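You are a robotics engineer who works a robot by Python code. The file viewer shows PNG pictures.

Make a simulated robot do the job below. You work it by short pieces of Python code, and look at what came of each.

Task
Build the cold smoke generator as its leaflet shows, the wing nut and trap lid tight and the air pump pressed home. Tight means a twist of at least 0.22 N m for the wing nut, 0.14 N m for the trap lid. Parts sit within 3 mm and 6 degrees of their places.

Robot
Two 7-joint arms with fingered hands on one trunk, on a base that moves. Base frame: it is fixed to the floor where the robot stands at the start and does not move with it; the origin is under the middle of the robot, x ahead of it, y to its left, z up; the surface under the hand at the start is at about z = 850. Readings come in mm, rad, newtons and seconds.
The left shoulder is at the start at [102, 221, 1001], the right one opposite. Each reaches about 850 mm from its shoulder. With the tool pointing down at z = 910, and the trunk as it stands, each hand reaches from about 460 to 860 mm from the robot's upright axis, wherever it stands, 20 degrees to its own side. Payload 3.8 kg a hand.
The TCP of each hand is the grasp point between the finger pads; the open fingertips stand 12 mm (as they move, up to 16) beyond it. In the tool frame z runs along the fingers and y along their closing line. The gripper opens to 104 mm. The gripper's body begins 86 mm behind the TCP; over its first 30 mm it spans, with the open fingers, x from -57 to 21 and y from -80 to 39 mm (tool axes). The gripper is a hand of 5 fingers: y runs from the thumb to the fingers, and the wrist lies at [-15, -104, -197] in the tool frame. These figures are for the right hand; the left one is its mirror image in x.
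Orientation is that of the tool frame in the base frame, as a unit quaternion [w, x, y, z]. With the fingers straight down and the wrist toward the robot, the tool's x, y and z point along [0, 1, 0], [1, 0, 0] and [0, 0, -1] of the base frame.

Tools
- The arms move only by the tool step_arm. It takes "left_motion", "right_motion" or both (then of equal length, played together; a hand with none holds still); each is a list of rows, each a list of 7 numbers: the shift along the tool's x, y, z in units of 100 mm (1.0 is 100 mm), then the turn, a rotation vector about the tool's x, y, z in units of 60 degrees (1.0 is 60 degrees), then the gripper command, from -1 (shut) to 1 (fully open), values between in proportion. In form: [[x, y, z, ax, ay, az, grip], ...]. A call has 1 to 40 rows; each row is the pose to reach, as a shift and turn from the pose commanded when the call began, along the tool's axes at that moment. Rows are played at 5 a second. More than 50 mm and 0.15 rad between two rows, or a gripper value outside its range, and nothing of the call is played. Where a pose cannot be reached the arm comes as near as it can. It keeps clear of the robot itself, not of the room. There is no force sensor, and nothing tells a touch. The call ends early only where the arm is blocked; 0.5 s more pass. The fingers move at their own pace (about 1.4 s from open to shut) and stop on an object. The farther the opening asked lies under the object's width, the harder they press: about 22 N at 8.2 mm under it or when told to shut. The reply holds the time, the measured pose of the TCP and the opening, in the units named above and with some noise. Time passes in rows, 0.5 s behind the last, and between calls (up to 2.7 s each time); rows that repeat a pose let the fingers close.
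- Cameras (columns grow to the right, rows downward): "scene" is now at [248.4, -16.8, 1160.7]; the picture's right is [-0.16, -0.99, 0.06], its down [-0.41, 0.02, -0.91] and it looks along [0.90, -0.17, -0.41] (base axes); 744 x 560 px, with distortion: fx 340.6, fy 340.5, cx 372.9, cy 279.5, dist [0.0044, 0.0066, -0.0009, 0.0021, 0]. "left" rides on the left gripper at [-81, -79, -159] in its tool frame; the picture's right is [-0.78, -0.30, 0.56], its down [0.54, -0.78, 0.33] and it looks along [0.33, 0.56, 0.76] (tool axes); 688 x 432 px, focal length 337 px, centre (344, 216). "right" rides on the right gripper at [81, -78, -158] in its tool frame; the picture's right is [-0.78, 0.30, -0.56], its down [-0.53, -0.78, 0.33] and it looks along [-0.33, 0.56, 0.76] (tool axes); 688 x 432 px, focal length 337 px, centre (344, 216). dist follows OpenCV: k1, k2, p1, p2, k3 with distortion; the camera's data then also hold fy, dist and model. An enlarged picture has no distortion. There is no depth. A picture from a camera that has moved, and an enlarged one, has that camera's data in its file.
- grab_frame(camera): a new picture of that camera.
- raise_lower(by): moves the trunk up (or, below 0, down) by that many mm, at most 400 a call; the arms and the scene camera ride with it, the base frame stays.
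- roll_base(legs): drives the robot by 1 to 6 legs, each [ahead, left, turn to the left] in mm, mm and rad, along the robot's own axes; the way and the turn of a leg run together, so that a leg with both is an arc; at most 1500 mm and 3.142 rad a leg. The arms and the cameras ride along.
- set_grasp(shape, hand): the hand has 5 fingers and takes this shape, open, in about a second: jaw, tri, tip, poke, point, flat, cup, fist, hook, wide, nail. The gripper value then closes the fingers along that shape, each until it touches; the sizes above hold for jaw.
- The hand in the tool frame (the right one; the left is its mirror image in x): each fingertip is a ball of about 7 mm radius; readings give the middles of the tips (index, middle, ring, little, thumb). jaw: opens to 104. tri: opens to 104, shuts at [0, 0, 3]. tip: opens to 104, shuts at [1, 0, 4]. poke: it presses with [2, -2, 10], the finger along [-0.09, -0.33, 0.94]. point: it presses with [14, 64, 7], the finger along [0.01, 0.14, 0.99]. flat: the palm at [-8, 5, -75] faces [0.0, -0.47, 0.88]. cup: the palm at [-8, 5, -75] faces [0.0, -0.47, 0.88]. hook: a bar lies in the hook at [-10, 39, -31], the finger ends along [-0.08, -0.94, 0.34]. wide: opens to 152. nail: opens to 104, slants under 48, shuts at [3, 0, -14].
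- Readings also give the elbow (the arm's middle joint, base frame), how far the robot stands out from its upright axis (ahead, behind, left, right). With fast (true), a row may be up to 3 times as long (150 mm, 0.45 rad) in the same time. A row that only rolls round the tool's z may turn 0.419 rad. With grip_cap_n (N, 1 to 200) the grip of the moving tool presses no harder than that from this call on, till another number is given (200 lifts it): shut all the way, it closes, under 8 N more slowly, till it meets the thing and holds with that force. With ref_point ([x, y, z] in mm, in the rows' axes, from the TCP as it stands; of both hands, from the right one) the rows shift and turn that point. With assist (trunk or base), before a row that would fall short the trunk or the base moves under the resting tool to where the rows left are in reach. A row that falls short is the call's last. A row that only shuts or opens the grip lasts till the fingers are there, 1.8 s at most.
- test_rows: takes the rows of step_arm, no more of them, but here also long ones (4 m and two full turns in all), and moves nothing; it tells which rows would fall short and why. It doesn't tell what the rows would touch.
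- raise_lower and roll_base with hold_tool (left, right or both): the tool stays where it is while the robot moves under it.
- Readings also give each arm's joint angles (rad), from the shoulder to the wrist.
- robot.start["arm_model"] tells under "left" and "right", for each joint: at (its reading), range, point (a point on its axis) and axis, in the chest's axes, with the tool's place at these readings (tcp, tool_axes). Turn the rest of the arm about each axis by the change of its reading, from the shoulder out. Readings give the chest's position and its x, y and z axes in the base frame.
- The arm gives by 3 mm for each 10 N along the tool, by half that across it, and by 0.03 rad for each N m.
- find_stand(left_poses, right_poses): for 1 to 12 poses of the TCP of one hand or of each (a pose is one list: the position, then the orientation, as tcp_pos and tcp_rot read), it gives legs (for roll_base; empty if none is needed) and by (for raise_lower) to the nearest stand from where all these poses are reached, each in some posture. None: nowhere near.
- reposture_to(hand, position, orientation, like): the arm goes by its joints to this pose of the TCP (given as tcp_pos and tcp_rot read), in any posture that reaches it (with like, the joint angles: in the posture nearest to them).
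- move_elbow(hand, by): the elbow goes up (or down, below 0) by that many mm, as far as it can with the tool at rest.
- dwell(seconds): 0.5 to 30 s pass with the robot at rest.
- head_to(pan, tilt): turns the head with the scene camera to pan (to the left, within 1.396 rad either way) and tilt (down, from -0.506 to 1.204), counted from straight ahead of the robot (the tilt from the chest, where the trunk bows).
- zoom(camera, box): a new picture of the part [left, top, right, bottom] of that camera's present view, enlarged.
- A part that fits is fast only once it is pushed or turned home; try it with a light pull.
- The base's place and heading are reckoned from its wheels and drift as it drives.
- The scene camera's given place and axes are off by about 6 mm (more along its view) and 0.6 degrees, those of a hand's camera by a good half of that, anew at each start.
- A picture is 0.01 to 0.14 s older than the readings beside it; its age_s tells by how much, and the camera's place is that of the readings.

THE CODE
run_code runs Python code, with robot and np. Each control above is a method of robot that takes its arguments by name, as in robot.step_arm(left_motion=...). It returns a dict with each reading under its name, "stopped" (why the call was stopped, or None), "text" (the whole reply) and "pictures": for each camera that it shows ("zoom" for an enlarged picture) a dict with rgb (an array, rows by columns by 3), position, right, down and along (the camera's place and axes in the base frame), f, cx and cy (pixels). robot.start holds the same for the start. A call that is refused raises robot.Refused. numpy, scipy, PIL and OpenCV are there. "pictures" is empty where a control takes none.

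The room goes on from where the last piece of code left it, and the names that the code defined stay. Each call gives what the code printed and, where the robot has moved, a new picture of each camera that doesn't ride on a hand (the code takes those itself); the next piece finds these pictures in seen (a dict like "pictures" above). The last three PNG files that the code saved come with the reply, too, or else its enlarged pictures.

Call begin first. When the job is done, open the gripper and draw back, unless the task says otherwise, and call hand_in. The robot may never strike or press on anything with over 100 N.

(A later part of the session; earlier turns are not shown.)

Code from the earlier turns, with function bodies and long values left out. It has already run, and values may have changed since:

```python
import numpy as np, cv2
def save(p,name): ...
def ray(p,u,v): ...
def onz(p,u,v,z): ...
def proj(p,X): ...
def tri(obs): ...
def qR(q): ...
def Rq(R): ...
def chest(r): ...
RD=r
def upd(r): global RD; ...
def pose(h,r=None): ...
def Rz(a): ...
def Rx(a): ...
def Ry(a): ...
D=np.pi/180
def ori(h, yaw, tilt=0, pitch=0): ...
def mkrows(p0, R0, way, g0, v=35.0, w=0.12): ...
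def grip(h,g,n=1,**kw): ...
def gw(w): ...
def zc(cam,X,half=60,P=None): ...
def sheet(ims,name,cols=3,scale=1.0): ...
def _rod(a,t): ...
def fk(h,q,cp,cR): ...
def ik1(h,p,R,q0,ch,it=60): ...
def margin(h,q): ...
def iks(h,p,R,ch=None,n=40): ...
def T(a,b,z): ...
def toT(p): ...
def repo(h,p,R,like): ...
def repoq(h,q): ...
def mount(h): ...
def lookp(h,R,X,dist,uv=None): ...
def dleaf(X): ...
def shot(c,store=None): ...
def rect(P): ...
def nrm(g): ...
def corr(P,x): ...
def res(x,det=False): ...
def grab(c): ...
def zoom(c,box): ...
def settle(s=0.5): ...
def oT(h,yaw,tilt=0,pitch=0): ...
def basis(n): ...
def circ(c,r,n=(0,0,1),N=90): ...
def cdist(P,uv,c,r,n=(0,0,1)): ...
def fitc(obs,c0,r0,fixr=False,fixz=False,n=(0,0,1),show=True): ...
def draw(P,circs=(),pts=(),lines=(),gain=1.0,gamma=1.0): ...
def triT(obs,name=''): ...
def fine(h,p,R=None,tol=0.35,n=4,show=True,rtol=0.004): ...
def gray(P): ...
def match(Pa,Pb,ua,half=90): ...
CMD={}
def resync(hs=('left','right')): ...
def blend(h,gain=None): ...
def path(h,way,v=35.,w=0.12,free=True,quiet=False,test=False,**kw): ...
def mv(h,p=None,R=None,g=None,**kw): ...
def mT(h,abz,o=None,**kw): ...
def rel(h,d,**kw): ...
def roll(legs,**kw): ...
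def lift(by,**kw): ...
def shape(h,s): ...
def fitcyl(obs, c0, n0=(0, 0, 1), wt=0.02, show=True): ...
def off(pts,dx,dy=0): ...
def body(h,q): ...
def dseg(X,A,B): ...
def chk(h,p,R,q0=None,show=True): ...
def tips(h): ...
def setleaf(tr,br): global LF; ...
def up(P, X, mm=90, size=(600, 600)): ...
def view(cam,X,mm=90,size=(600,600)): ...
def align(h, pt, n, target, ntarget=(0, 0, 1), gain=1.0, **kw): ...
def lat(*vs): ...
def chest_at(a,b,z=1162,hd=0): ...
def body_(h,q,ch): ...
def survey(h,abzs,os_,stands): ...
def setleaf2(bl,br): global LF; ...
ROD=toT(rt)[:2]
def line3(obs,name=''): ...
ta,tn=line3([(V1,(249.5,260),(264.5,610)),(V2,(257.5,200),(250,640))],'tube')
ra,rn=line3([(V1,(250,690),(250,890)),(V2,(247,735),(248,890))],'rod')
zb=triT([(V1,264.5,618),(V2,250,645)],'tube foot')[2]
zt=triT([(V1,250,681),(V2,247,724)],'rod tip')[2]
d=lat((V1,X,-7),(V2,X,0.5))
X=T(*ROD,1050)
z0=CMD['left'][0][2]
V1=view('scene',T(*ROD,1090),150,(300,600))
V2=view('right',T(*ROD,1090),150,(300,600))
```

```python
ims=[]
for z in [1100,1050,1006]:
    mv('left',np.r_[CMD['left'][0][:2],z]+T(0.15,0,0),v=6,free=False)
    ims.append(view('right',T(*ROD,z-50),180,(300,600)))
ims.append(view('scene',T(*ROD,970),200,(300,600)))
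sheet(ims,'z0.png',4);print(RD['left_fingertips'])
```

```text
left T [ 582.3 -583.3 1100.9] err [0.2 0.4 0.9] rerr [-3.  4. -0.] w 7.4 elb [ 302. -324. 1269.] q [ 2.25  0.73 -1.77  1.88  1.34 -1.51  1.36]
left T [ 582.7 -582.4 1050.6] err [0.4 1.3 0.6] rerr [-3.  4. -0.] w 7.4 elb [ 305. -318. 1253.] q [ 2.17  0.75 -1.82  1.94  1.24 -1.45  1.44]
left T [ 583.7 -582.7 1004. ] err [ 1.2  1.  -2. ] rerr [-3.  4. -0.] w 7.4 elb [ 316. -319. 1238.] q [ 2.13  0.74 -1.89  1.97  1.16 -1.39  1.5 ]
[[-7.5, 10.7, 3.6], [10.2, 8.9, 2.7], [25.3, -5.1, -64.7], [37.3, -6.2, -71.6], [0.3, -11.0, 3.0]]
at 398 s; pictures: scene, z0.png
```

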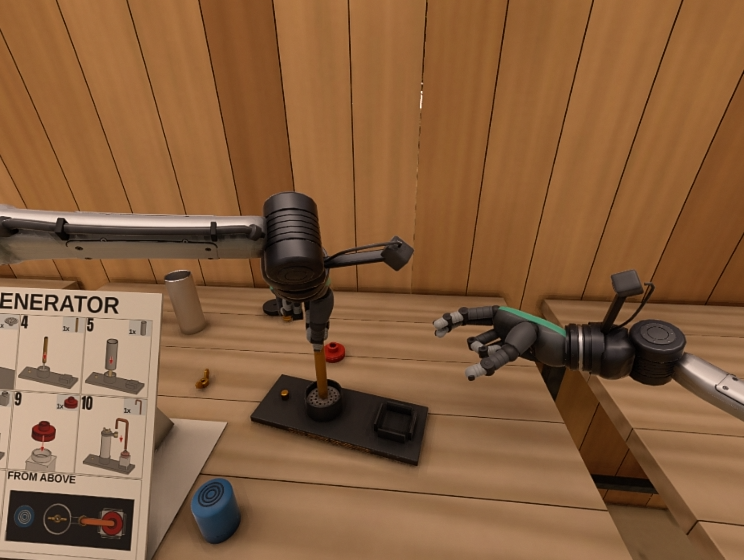

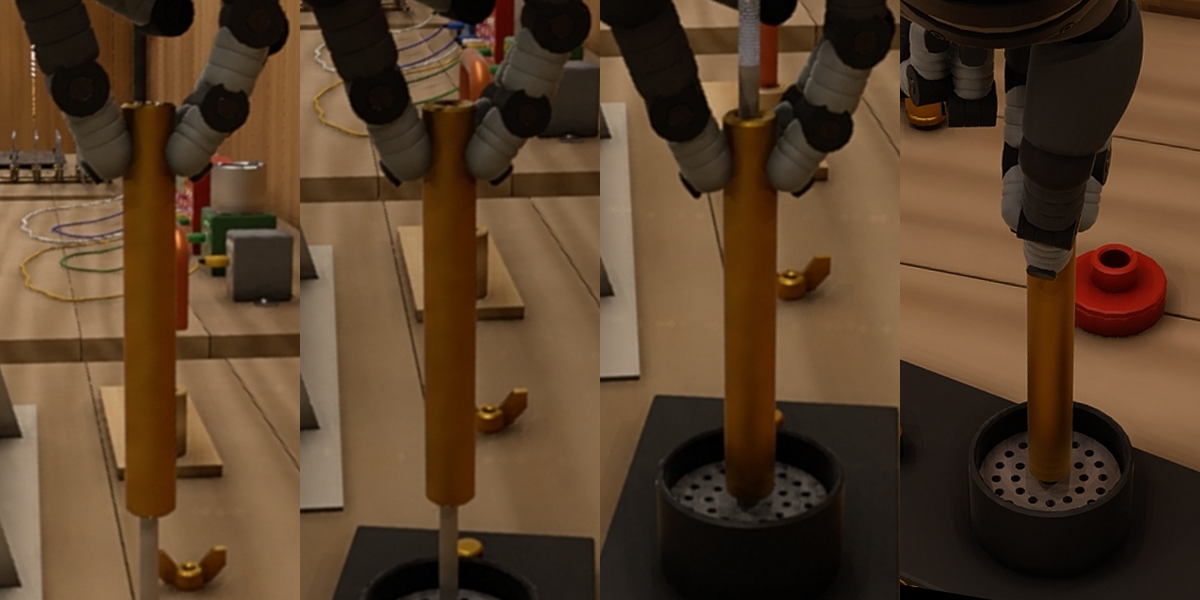

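```python
rel('left',(0,0,-6),v=2,free=False)
grip('left',gw(45))
rel('left',(0,0,90),v=15)
ims=[view('right',T(*ROD,960),220,(350,700)),view('scene',T(*ROD,960),220,(350,700))]
sheet(ims,'z0.png',4)
```

```text
left T [ 583.  -583.2  999.9] err [ 0.5  0.5 -0.1] rerr [-5.  3.  2.] w 7.4 elb [ 315. -318. 1235.] q [ 2.12  0.75 -1.89  1.98  1.15 -1.39  1.51]
left w 44.5 [[-8.7, 29.2, 3.6], [10.3, 29.5, 4.5], [24.4, -7.1, -55.1], [35.6, -8.1, -61.6], [0.7, -31.0, 3.2]] [735.7, -372.5, 1000.0]
left T [ 582.3 -583.3 1089.2] err [-0.1  0.4 -0.8] rerr [-5.  3. -1.] w 44.5 elb [ 305. -323. 1263.] q [ 2.23  0.73 -1.78  1.89  1.31 -1.5   1.37]
at 403 s; pictures: scene, z0.png
```

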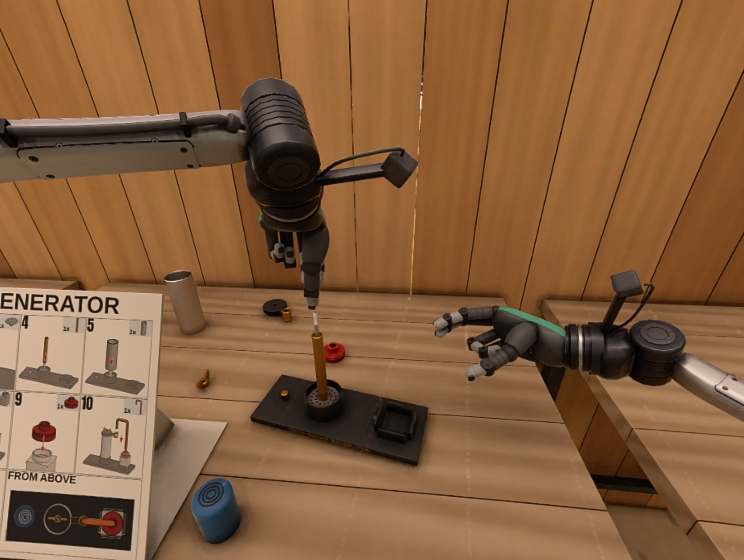

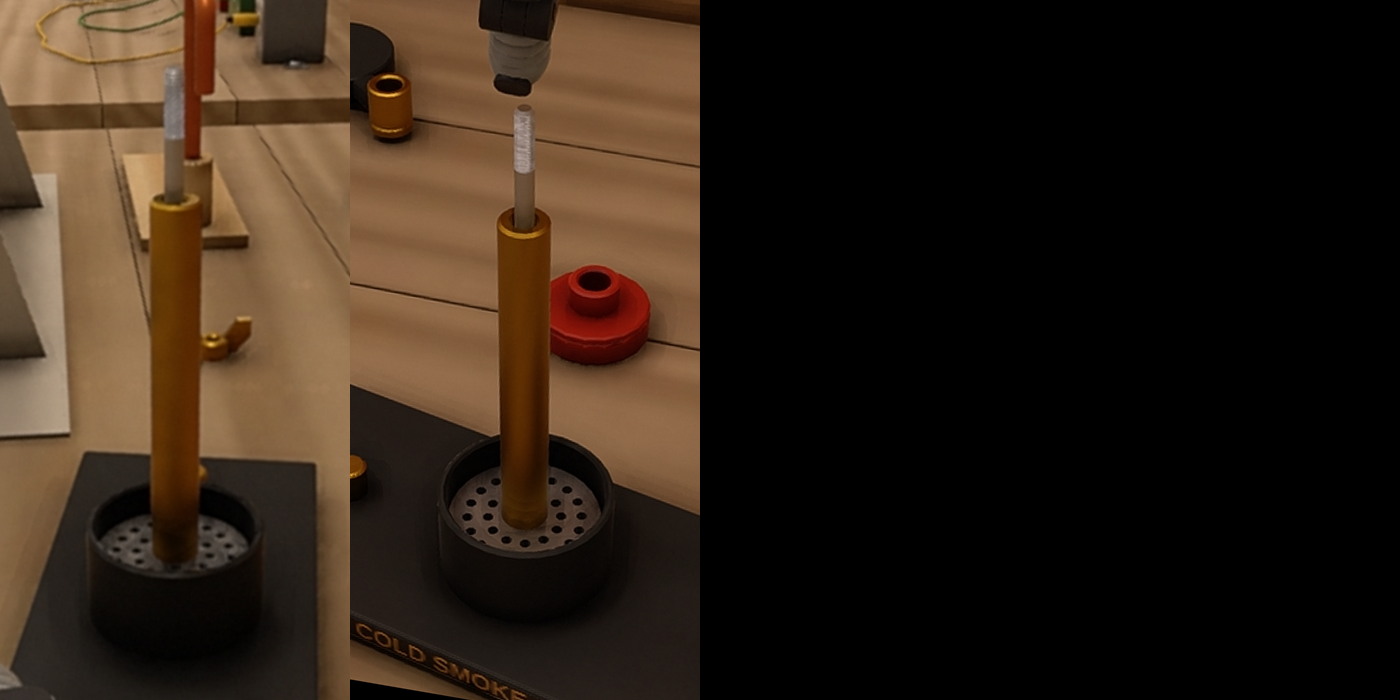

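```python
S=grab('scene')
print('tube top',toT(onz(S,178,274,990)),'tube foot',toT(onz(S,191,328,850)),'cap',toT(onz(S,275,303,868)),'nut',toT(onz(S,204,382,858)))
survey('left',[(790,-240,975),(790,-240,1150)],[(20,0),(0,0),(-30,0)],[(110,-400,1234),(110,-400,1300),(110,-520,1234),(110,-520,1300),(130,-586,1234),(130,-586,1280)])
survey('right',[(790,-240,975),(790,-240,1150)],[(20,0),(0,0),(40,0),(60,0)],[(110,-400,1162),(110,-300,1162),(110,-400,1234)])
```

```text
tube top [ 786.942 -232.389  990.   ] tube foot [ 789.269 -221.791  850.   ] cap [ 885.558 -387.487  868.   ] nut [ 624.652 -349.867  858.   ]
left (110, -400, 1234) (20, 0) [(np.float64(0.66), 3, (50, 'fore')), (np.float64(0.73), 6, (141, 'elbow'))]
left (110, -400, 1234) (0, 0) [(np.float64(0.7), 3, (45, 'fore')), (np.float64(0.82), 3, (135, 'elbow'))]
left (110, -400, 1234) (-30, 0) [(np.float64(0.9), 3, (32, 'fore')), (np.float64(0.87), 4, (114, 'elbow'))]
left (110, -400, 1300) (20, 0) [(np.float64(0.64), 3, (68, 'fore')), (np.float64(0.71), 3, (178, 'elbow'))]
left (110, -400, 1300) (0, 0) [(np.float64(0.68), 3, (66, 'fore')), (np.float64(0.77), 3, (174, 'elbow'))]
left (110, -400, 1300) (-30, 0) [(np.float64(0.77), 4, (52, 'fore')), (np.float64(0.89), 4, (152, 'elbow'))]
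left (110, -520, 1234) (20, 0) [(np.float64(0.69), 3, (44, 'fore')), (np.float64(0.77), 3, (144, 'elbow'))]
left (110, -520, 1234) (0, 0) [(np.float64(0.77), 3, (38, 'fore')), (np.float64(0.87), 3, (138, 'elbow'))]
left (110, -520, 1234) (-30, 0) [(np.float64(0.82), 4, (24, 'fore')), (np.float64(0.74), 4, (117, 'elbow'))]
left (110, -520, 1300) (20, 0) [(np.float64(0.66), 3, (65, 'fore')), (np.float64(0.72), 3, (178, 'fore'))]
left (110, -520, 1300) (0, 0) [(np.float64(0.74), 3, (60, 'fore')), (np.float64(0.82), 3, (171, 'fore'))]
left (110, -520, 1300) (-30, 0) [(np.float64(0.61), 4, (47, 'fore')), (np.float64(0.76), 4, (154, 'elbow'))]
left (130, -586, 1234) (20, 0) [(np.float64(0.7), 3, (43, 'fore')), (np.float64(0.79), 3, (142, 'elbow'))]
left (130, -586, 1234) (0, 0) [(np.float64(0.8), 3, (37, 'fore')), (np.float64(0.89), 3, (136, 'elbow'))]
left (130, -586, 1234) (-30, 0) [(np.float64(0.84), 4, (24, 'fore')), (np.float64(0.75), 4, (114, 'elbow'))]
left (130, -586, 1280) (20, 0) [(np.float64(0.68), 3, (60, 'fore')), (np.float64(0.76), 3, (167, 'fore'))]
left (130, -586, 1280) (0, 0) [(np.float64(0.77), 3, (53, 'fore')), (np.float64(0.85), 3, (159, 'fore'))]
left (130, -586, 1280) (-30, 0) [(np.float64(0.72), 4, (41, 'fore')), (np.float64(0.78), 4, (141, 'elbow'))]
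right (110, -300, 1162) (20, 0) [(np.float64(0.43), 2, (-9, 'fore')), (np.float64(0.2), 2, (66, 'elbow'))]
at 403 s; pictures: none, as the robot has not moved
```

```python
mT('left',(570,-560,1230),(10,0),g=gw(80))
mT('right',(540,-880,1130),(20,45))
lift(135)
roll([[55,200,0]])
upd(robot.head_to(pan=0.25,tilt=0.6));settle()
S=grab('scene')
print(toT(RD['left_tcp_pos']),toT(RD['right_tcp_pos']),toT(RD['left_elbow']),toT(RD['right_elbow']))
```

```text
left T [ 569.3 -557.3 1227.7] err [-0.7  2.7 -2.3] rerr [3. 3. 3.] w 81.1 elb [ 278. -322. 1301.] q [ 2.39  0.75 -1.62  1.67  1.54 -1.63  1.05]
right T [ 541.8 -879.8 1130.7] err [1.8 0.2 0.7] rerr [ 0.  0. -5.] w 82.7 elb [  229. -1209.  1138.] q [ 1.45  1.23 -0.97  1.86  2.04 -1.08  0.52]
chest [  29.267 -722.102 1294.2  ] [0.9458, 0.324, -0.0239] [-364.0, 92.0]
robot T [ 106.163 -513.372    0.334] [592.0, 388.0, 441.0, 531.0]
[ 623.036 -352.263 1365.7  ] [ 592.171 -671.55  1265.   ] [ 367.011 -151.66  1352.4  ] [ 289.401 -968.886 1218.5  ]
at 412 s; pictures: scene
```

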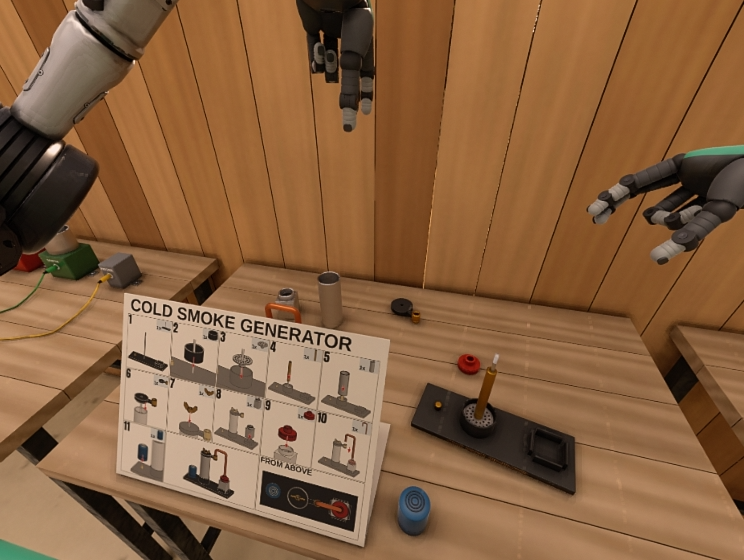

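```python
setleaf2(onz(S,117,473,853),onz(S,359,546,853));print(toT(onz(S,124,293,1127)),toT(onz(S,389,339,1127)))
X=onz(S,329,276,990);print(toT(X))
OBST={'pipe':((632,-165,1040),(632,-240,1040),7)}
Rt=oT('left',12,0)
chk('left',np.r_[X[:2],975],Rt)
mv('left',np.r_[X[:2],1250]+T(-30,20,0),Rt)
mv('left',np.r_[X[:2],1090]+T(-10,20,0),Rt);settle()
t1=zc('left',X,50);t2=zc('scene',X-[0,0,50],50)
sheet([t1,t2],'z0.png',2)
```

```text
[[ 478.  -10. 1130.]
 [ 486. -424. 1130.]
 [ 356. -426.  853.]
 [ 348.  -13.  853.]]
[ 486.264  -26.972 1127.   ] [ 496.446 -430.161 1127.   ]
[ 789.239 -226.804  990.   ]
ik True [ 1.2   0.55 -1.17  0.93  0.82 -0.96  0.65] m 0.90 elb [ 364. -160. 1203.] wr [ 684. -234. 1172.] leaf (21, 'fore') {'pipe': (70, 'flange')}
left T [ 759.8 -207.6 1248.4] err [ 0.5 -0.8 -1.6] rerr [ 3.  5. -0.] w 81.2 elb [ 364. -134. 1312.] q [ 1.61  0.65 -1.09  1.08  1.   -1.46  0.52]
left T [ 778.8 -208.2 1090.2] err [-0.4 -1.4  0.2] rerr [-0. -6.  2.] w 81.2 elb [ 354. -130. 1245.] q [ 1.32  0.67 -1.11  1.11  0.89 -1.18  0.6 ]
at 416 s; pictures: scene, z0.png
```

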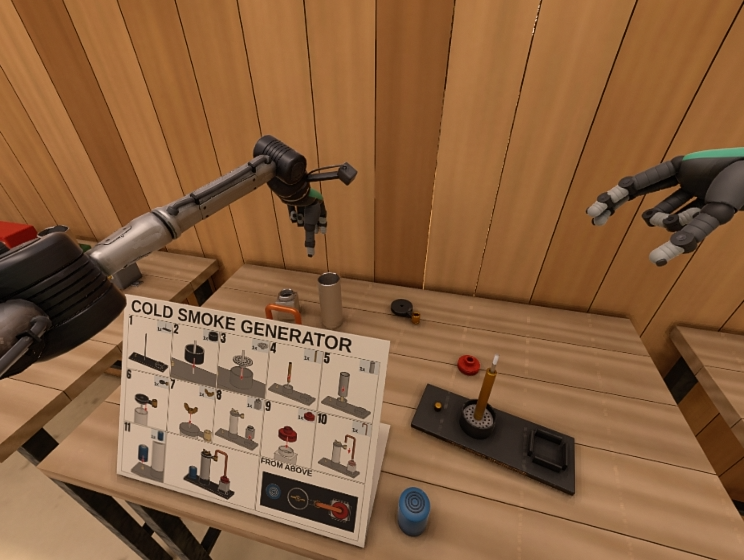

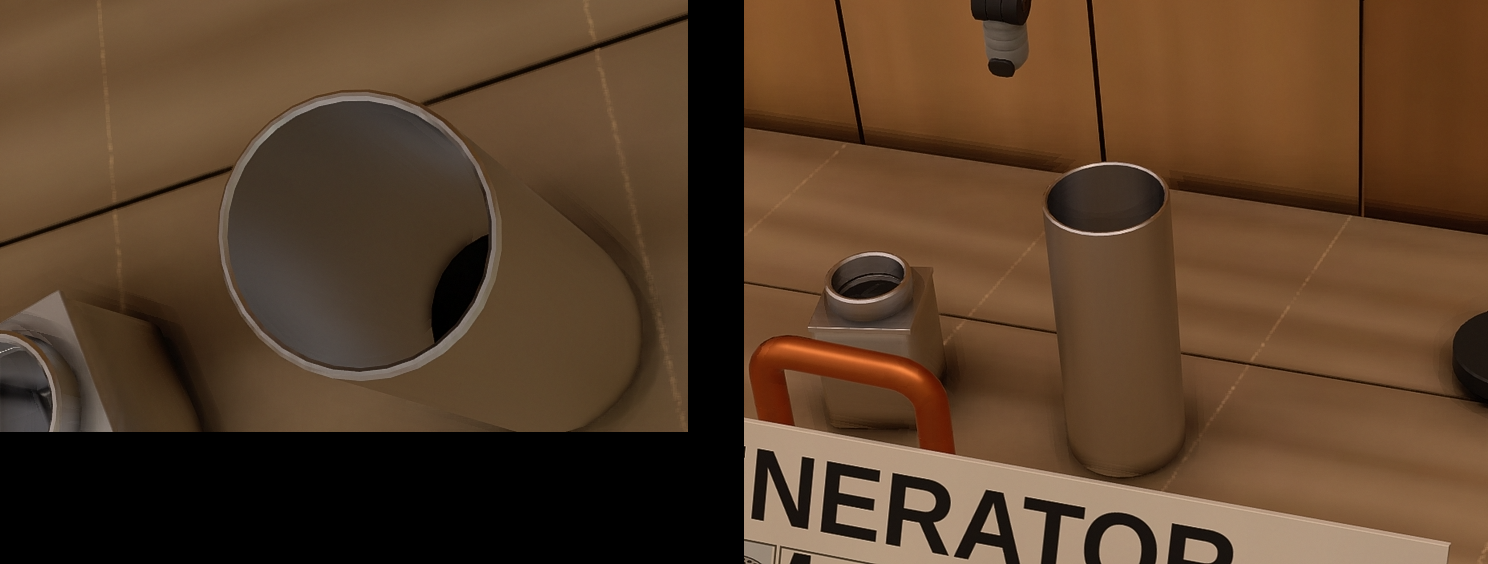

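```python
tc,tr_=fitc([(t1,[(360,90),(219,235),(501,235),(360,380),(260,133),(460,133),(262,338),(460,338)]),(t2,off([(1110,162),(1043,205),(1170,194),(1105,236)],744))],X,26)
def elbow(h,by):
    r=upd(robot.move_elbow(hand=h,by=float(by)));print(h,'elbow',toT(r[h+'_elbow']).round(),r[h+'_joint angles'],toT(pose(h)[0]-CMD[h][0]).round(1));return r
elbow('left',110);resync('left')
chk('left',np.r_[tc[:2],975],Rt)
```

```text
circle T [ 787.6  -226.21  984.93] dia 52.04 rms 0.18
left elbow [ 359. -137. 1358.] [1.923, 0.632, -2.203, 1.108, 1.567, -0.792, 0.763] [-0.8  1.2  1.3]
ik True [ 1.69  0.51 -2.25  0.95  1.51 -0.61  0.86] m 0.32 elb [ 386. -170. 1301.] wr [ 682. -233. 1172.] leaf (79, 'fore') {'pipe': (69, 'flange')}
at 417 s; pictures: scene
```

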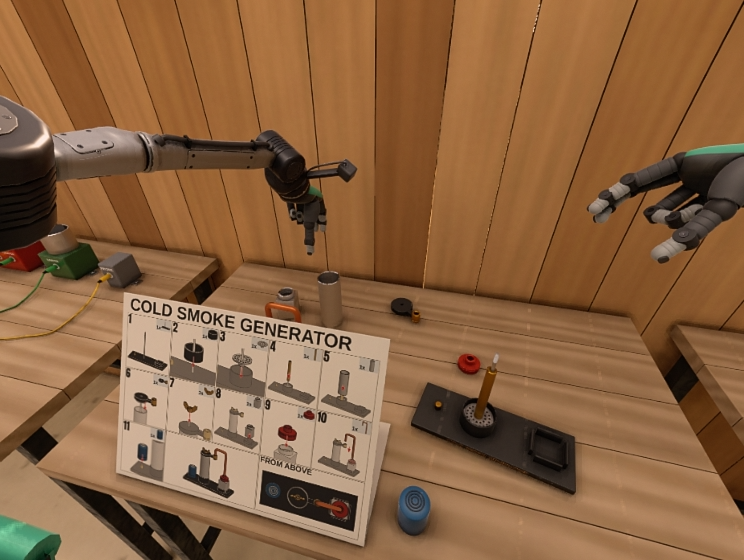

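```python
pt=np.r_[tc[:2],973]-Rt@np.array([0,0.5,0])
mv('left',pt+[0,0,45],Rt,g=gw(74),v=15)
chk('left',*pose('left'))
a1=draw(zc('left',tc,80),[(tc,tr_)])
mv('left',pt,Rt,v=8)
chk('left',*pose('left'))
grip('left',gw(57));grip('left',-1,grip_cap_n=16)
a2=draw(zc('left',tc,80),[(tc,tr_)])
sheet([a1,a2,view('scene',tc-[0,0,40],200)],'z0.png',2)
```

```text
left T [ 787.6 -227.5 1015.9] err [ 0.5 -1.2 -2.1] rerr [ 0.  0. -0.] w 76.5 elb [ 379. -155. 1317.] q [ 1.72  0.56 -2.13  1.    1.46 -0.72  0.83]
ik True [ 1.72  0.55 -2.13  1.    1.46 -0.72  0.83] m 0.43 elb [ 378. -158. 1313.] wr [ 682. -235. 1213.] leaf (103, 'fore') {'pipe': (90, 'palm')}
left T [ 788.8 -225.2  974.5] err [1.7 1.1 1.5] rerr [0. 0. 2.] w 76.5 elb [ 383. -163. 1293.] q [ 1.63  0.53 -2.13  0.94  1.42 -0.65  0.85]
ik True [ 1.63  0.52 -2.12  0.92  1.43 -0.66  0.84] m 0.44 elb [ 383. -167. 1289.] wr [ 684. -232. 1172.] leaf (74, 'fore') {'pipe': (69, 'flange')}
left w 57.4 [[-8.4, 35.6, 4.4], [9.3, 34.6, 3.9], [24.4, -7.1, -55.1], [35.8, -8.6, -62.3], [-0.1, -36.0, 3.0]] [819.7, 31.7, 974.4]
left w 45.0 [[-9.5, 28.7, 4.1], [8.9, 30.0, 3.9], [25.1, -6.9, -60.7], [35.9, -8.0, -66.0], [-0.7, -31.4, 2.9]] [819.8, 31.6, 974.0]
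at 424 s; pictures: scene, z0.png
```

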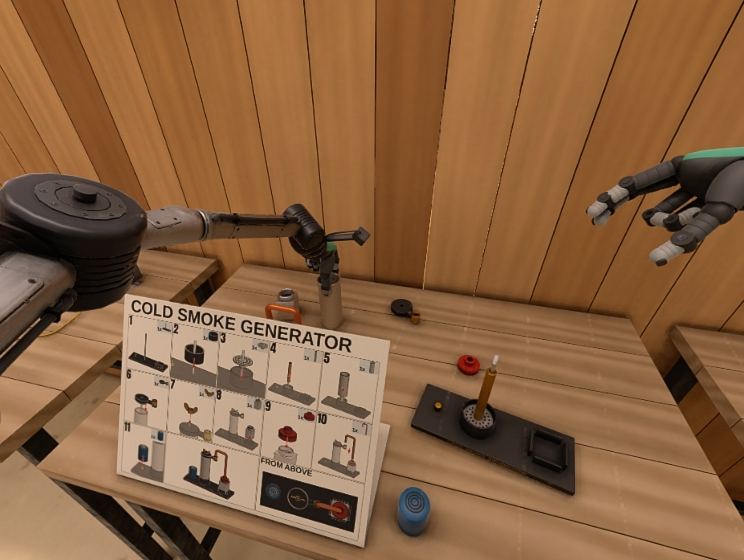

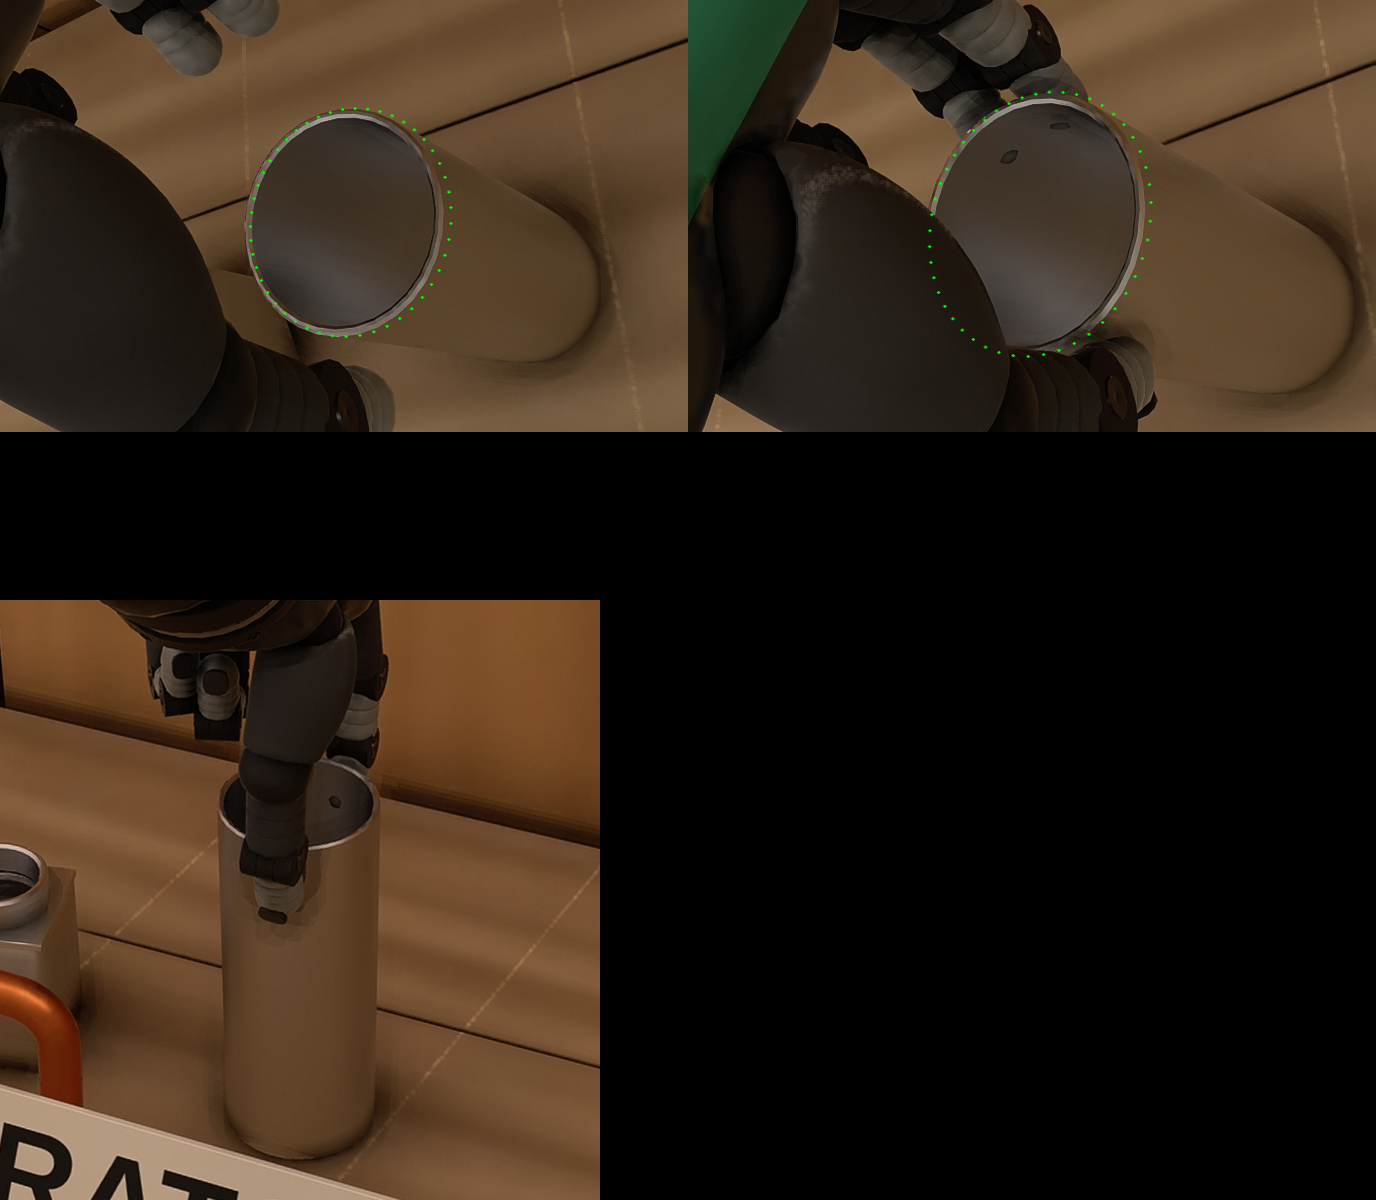

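```python
rel('left',(0,0,20),v=6)
Zt=zc('scene',onz(S,496,357,1049),47);Zb=zc('scene',onz(S,479,413,893),47)
S=grab('scene');rt=onz(S,496.5,355,1049.3);print(toT(rt))
ROD=np.array([586,-579.])
R=oT('right',20,65);p=lookp('right',R,T(*ROD,960),360,(170,190));print(toT(p));chk('right',p,R)
sheet([Zt,Zb],'z0.png',2)
```

```text
left T [ 787.5 -226.3  993.4] err [-0.2 -0.4 -0.1] rerr [0. 0. 1.] w 44.6 elb [ 379. -159. 1300.] q [ 1.67  0.55 -2.11  0.97  1.42 -0.69  0.84]
[ 583.478 -579.456 1049.3  ]
[ 587.641 -792.089  924.654]
ik True [ 0.51  0.75 -0.46  0.88  2.18 -1.32 -0.51] m 0.68 elb [ 255. -923. 1110.] wr [  553. -1002.   995.] leaf (396, 'tips') {'pipe': (528, 'tips')}
at 425 s; pictures: scene, z0.png
```

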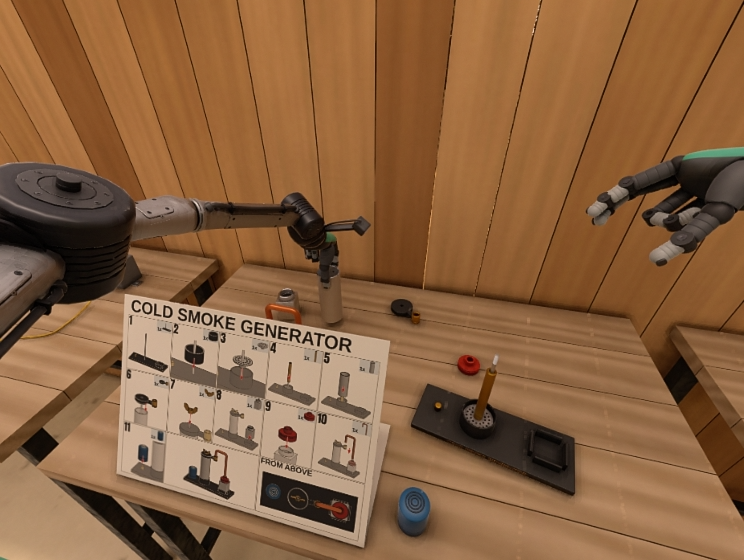

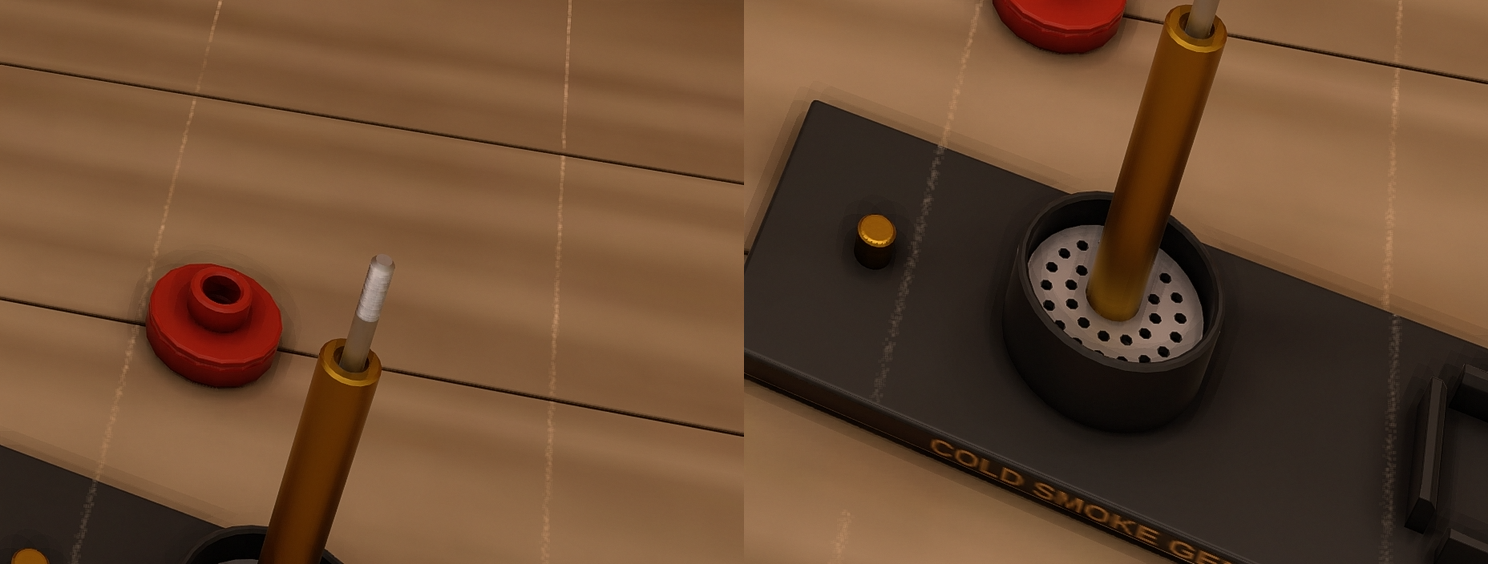

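```python
rt=onz(Zt,383,262,1049.3);ROD=toT(rt)[:2];print(ROD)
OBST={'rod':((*ROD,862),(*ROD,1049),3),'pipe':((632,-165,1040),(632,-240,1040),7)}
R=oT('right',20,65);p=T(ROD[0],ROD[1]-215,965)
mv('right',p+T(0,-30,170),R);mv('right',p,R)
rel('left',(0,0,205),v=25)
chk('left',T(*ROD,1195),Rt);chk('left',T(*ROD,1008),Rt)
mT('left',(*ROD,1195),Rt,v=25);settle()
upd(robot.head_to(pan=-0.1,tilt=0.6));settle()
X=T(*ROD,1110)
V1=view('scene',X,220,(500,900));V2=view('right',X,220,(500,900))
sheet([V1,V2],'z0.png',2)
```

```text
[ 584.345 -580.413]
right T [ 584.9 -826.5 1135.5] err [ 0.6 -1.1  0.5] rerr [-2. -2. -1.] w 82.7 elb [ 224. -984. 1176.] q [ 0.51  1.04 -0.26  1.32  2.23 -1.38 -0.05]
right T [ 582.5 -795.1  965.1] err [-1.9  0.3  0.1] rerr [ 1. -2.  0.] w 82.7 elb [ 236. -938. 1113.] q [ 0.43  0.81 -0.35  1.06  2.14 -1.32 -0.38]
left T [ 787.8 -224.9 1198.6] err [0.1 1.2 0.1] rerr [ 0.  0. -1.] w 44.5 elb [ 362. -155. 1381.] q [ 1.96  0.58 -1.97  0.97  1.57 -1.04  0.63]
ik True [ 2.16  0.13 -1.89  1.6   1.48 -1.37  1.66] m 0.53 elb [ 371. -281. 1446.] wr [ 479. -588. 1392.] leaf (174, 'tips') {'rod': (139, 'tips'), 'pipe': (342, 'palm')}
ik True [ 1.83  0.05 -2.08  1.61  1.13 -1.22  1.92] m 0.45 elb [ 407. -302. 1352.] wr [ 479. -588. 1205.] leaf (109, 'fore') {'rod': (-5, 'palm'), 'pipe': (273, 'palm')}
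left T [ 583.1 -581.3 1196. ] err [-1.2 -0.9  1. ] rerr [1. 1. 2.] w 43.2 elb [ 370. -283. 1452.] q [ 2.2   0.12 -1.91  1.61  1.52 -1.35  1.66]
at 437 s; pictures: scene, z0.png
```

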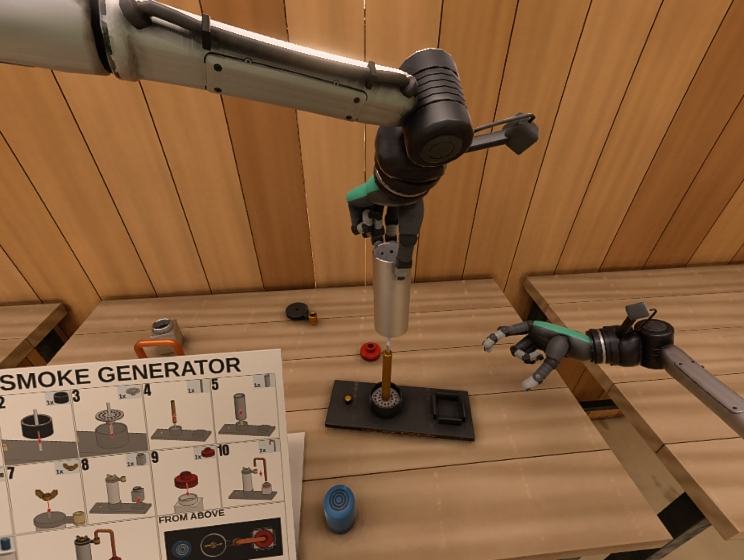

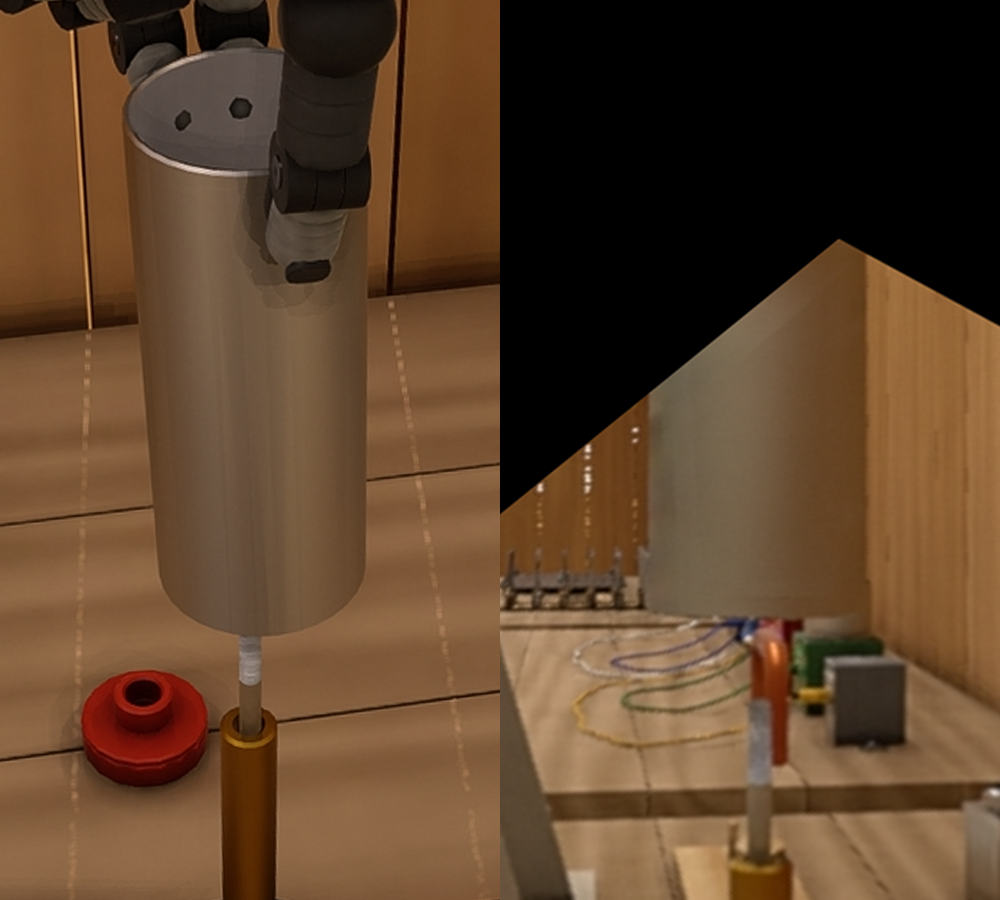

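```python
rel('left',(0,1.5,-148),v=12)
chk('left',*pose('left'))
X=T(*ROD,960)
V1=view('scene',X,220,(500,900));V2=view('right',X,220,(500,900))
sheet([V1,V2],'z0.png',2)
```

```text
left T [ 584.3 -578.7 1046.3] err [ 0.2  0.4 -0.9] rerr [1. 1. 1.] w 43.6 elb [ 402. -292. 1372.] q [ 1.92  0.09 -2.02  1.65  1.2  -1.26  1.87]
ik True [ 1.91  0.09 -2.02  1.65  1.2  -1.26  1.87] m 0.49 elb [ 402. -293. 1371.] wr [ 479. -586. 1244.] leaf (119, 'palm') {'rod': (28, 'palm'), 'pipe': (279, 'palm')}
at 440 s; pictures: scene, z0.png
```

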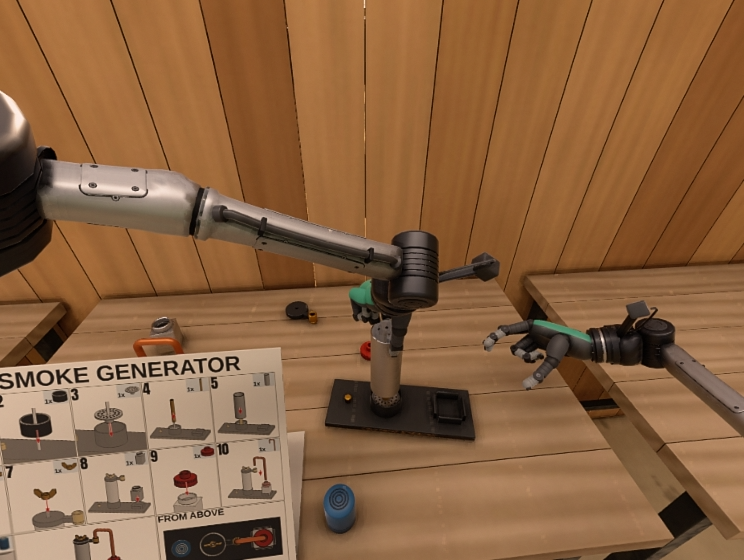

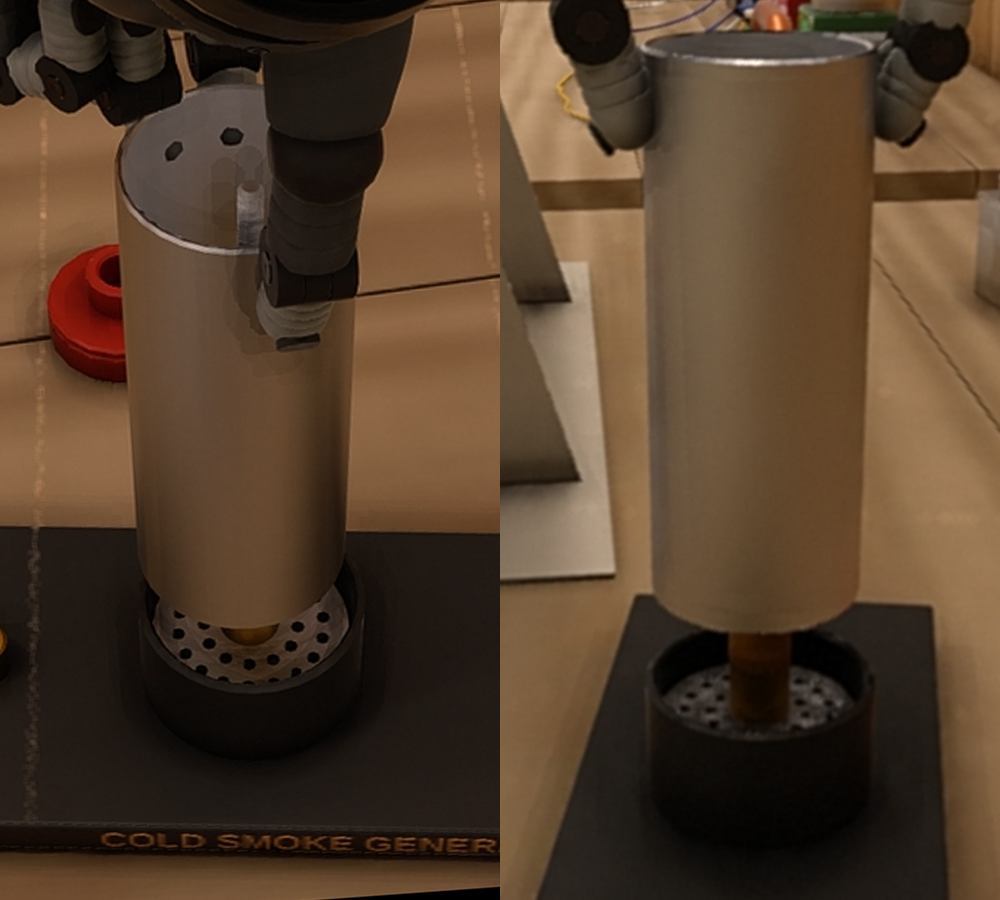

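```python
ta,tn=line3([(V1,(239.5,340),(241.5,555)),(V2,(260,160),(255,595))],'tube')
cupc=triT([(V1,251.5,612),(V2,260,683)],'cup rim')
zb=triT([(V1,241.5,550),(V2,255,592)],'tube foot')[2]
align('left',ta(zb),tn,cupc+[0,0,6],v=6,w=0.02)
X=T(*ROD,900)
V1=view('scene',X,90);V2=view('right',X,90)
sheet([draw(V1,gamma=0.6),draw(V2,gamma=0.6)],'z0.png',2)
```

```text
tube tilt deg [0.53 0.09]
cup rim [ 585.68 -580.42  892.98] [1.66 1.66]
tube foot [ 585.44 -578.19  919.34] [0.54 0.54]
left T [ 584.1 -580.7 1026.3] err [ 1.3  0.5 -0.3] rerr [-4.  2. -1.] w 43.6 elb [ 405. -295. 1356.] q [ 1.84  0.08 -2.03  1.64  1.13 -1.26  1.9 ]
at 441 s; pictures: scene, z0.png
```

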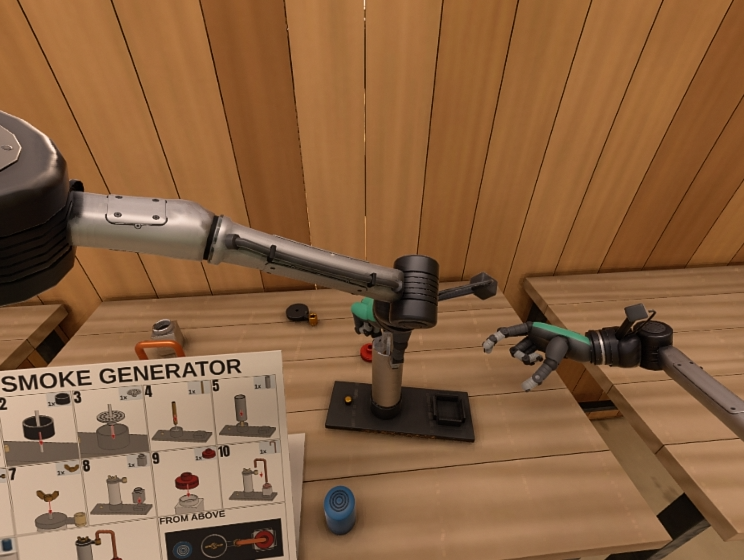

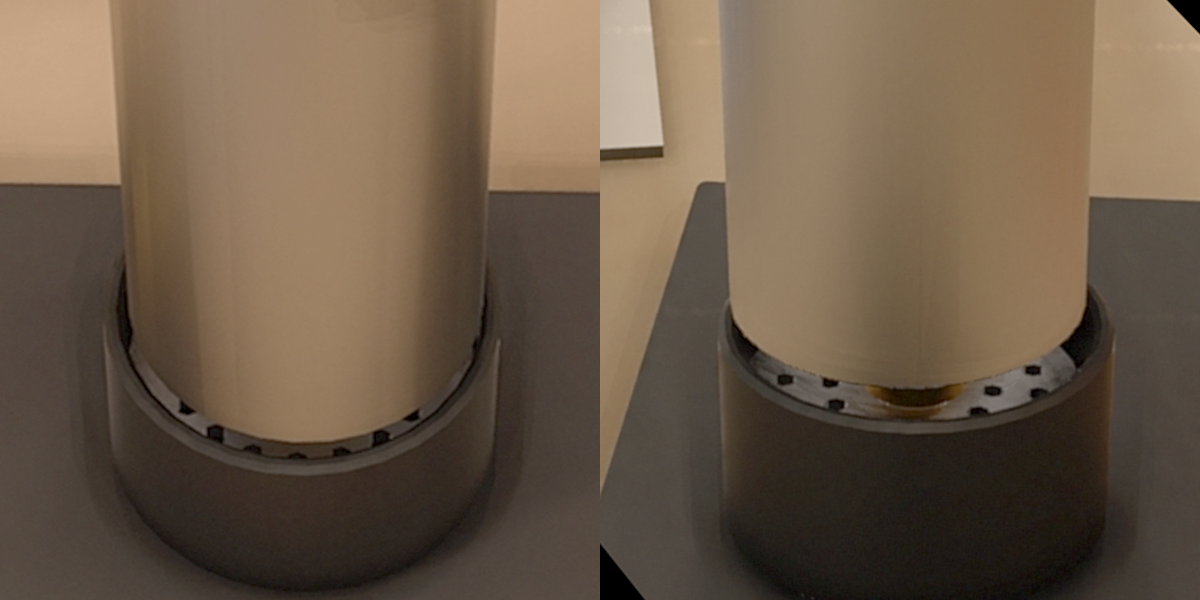

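```python
d=lat((V1,X,-2),(V2,X,8))
rel('left',(*d,-2),free=False)
a=[view('scene',X,90,(450,450)),view('right',X,90,(450,450))]
rel('left',(0,0,-8),v=2,free=False)
a+=[view('scene',X,90,(450,450)),view('right',X,90,(450,450))]
sheet([draw(x,gamma=0.6) for x in a],'z0.png',2)
```

```text
lat [1.22 0.1 ]
left T [ 583.2 -580.7 1025.1] err [-1.   0.3  0.5] rerr [-3.  1. -1.] w 43.6 elb [ 406. -296. 1356.] q [ 1.84  0.07 -2.03  1.63  1.13 -1.26  1.9 ]
left T [ 582.8 -581.5 1017.6] err [-1.5 -0.5  1. ] rerr [-3.  1. -1.] w 43.6 elb [ 407. -299. 1349.] q [ 1.83  0.07 -2.04  1.62  1.12 -1.26  1.91]
at 443 s; pictures: scene, z0.png
```

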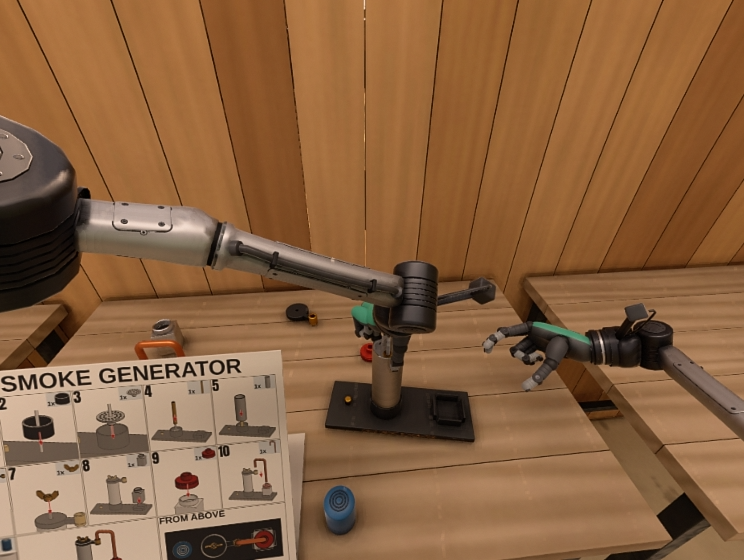

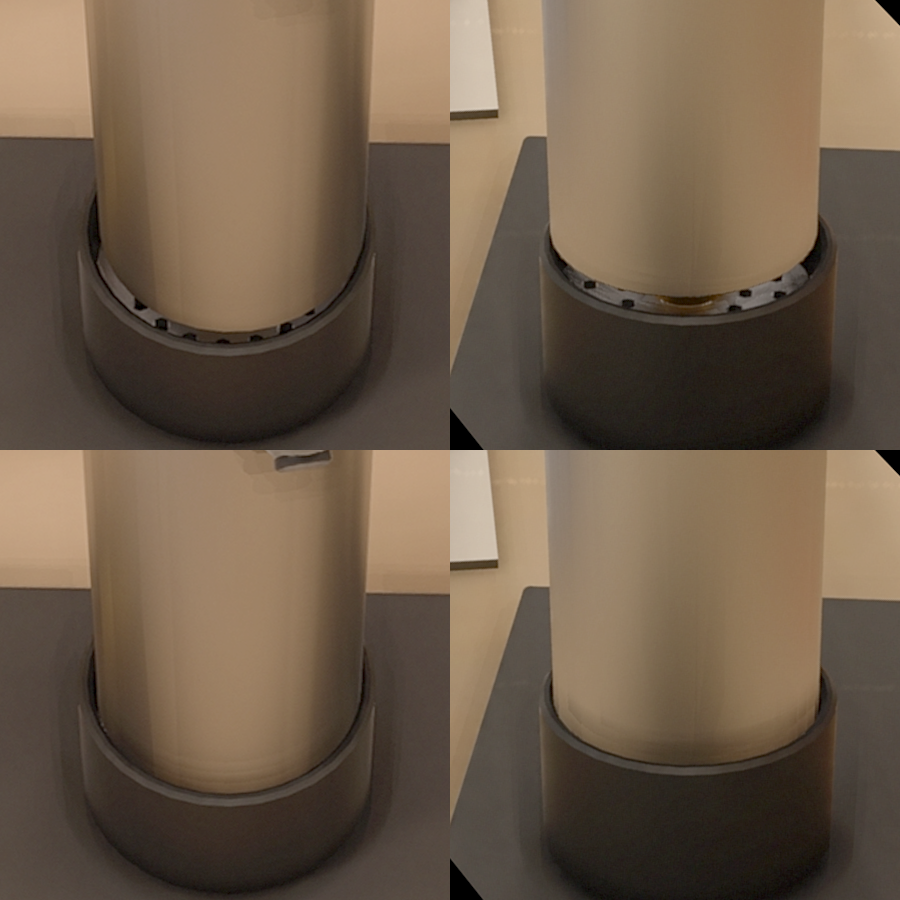

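```python
mv('left',np.r_[CMD['left'][0][:2],1007.3],v=2,free=False)
grip('left',gw(76))
rel('left',(0,0,100),v=15)
X=T(*ROD,965)
V1=view('scene',X,230,(500,900));V2=view('right',X,230,(500,900));V3=zc('left',T(*ROD,1019),70)
sheet([V1,V2],'z0.png',2);save(V3,'z1.png')
```

```text
left T [ 583.8 -581.7 1008.5] err [-0.5 -0.6  1.2] rerr [-3. -1. -1.] w 43.3 elb [ 409. -297. 1340.] q [ 1.8   0.07 -2.02  1.62  1.09 -1.27  1.91]
left w 75.9 [[-9.5, 44.9, 4.1], [8.9, 45.3, 3.9], [25.0, -7.0, -55.6], [35.8, -8.4, -62.0], [0.0, -45.9, 2.8]] [735.6, -370.8, 1008.0]
left T [ 581.5 -580.5 1108. ] err [-2.8  0.5  0.7] rerr [-3.  1. -1.] w 75.8 elb [ 397. -281. 1386.] q [ 1.96  0.14 -1.88  1.66  1.25 -1.38  1.78]
at 448 s; pictures: scene, z0.png, z1.png
```

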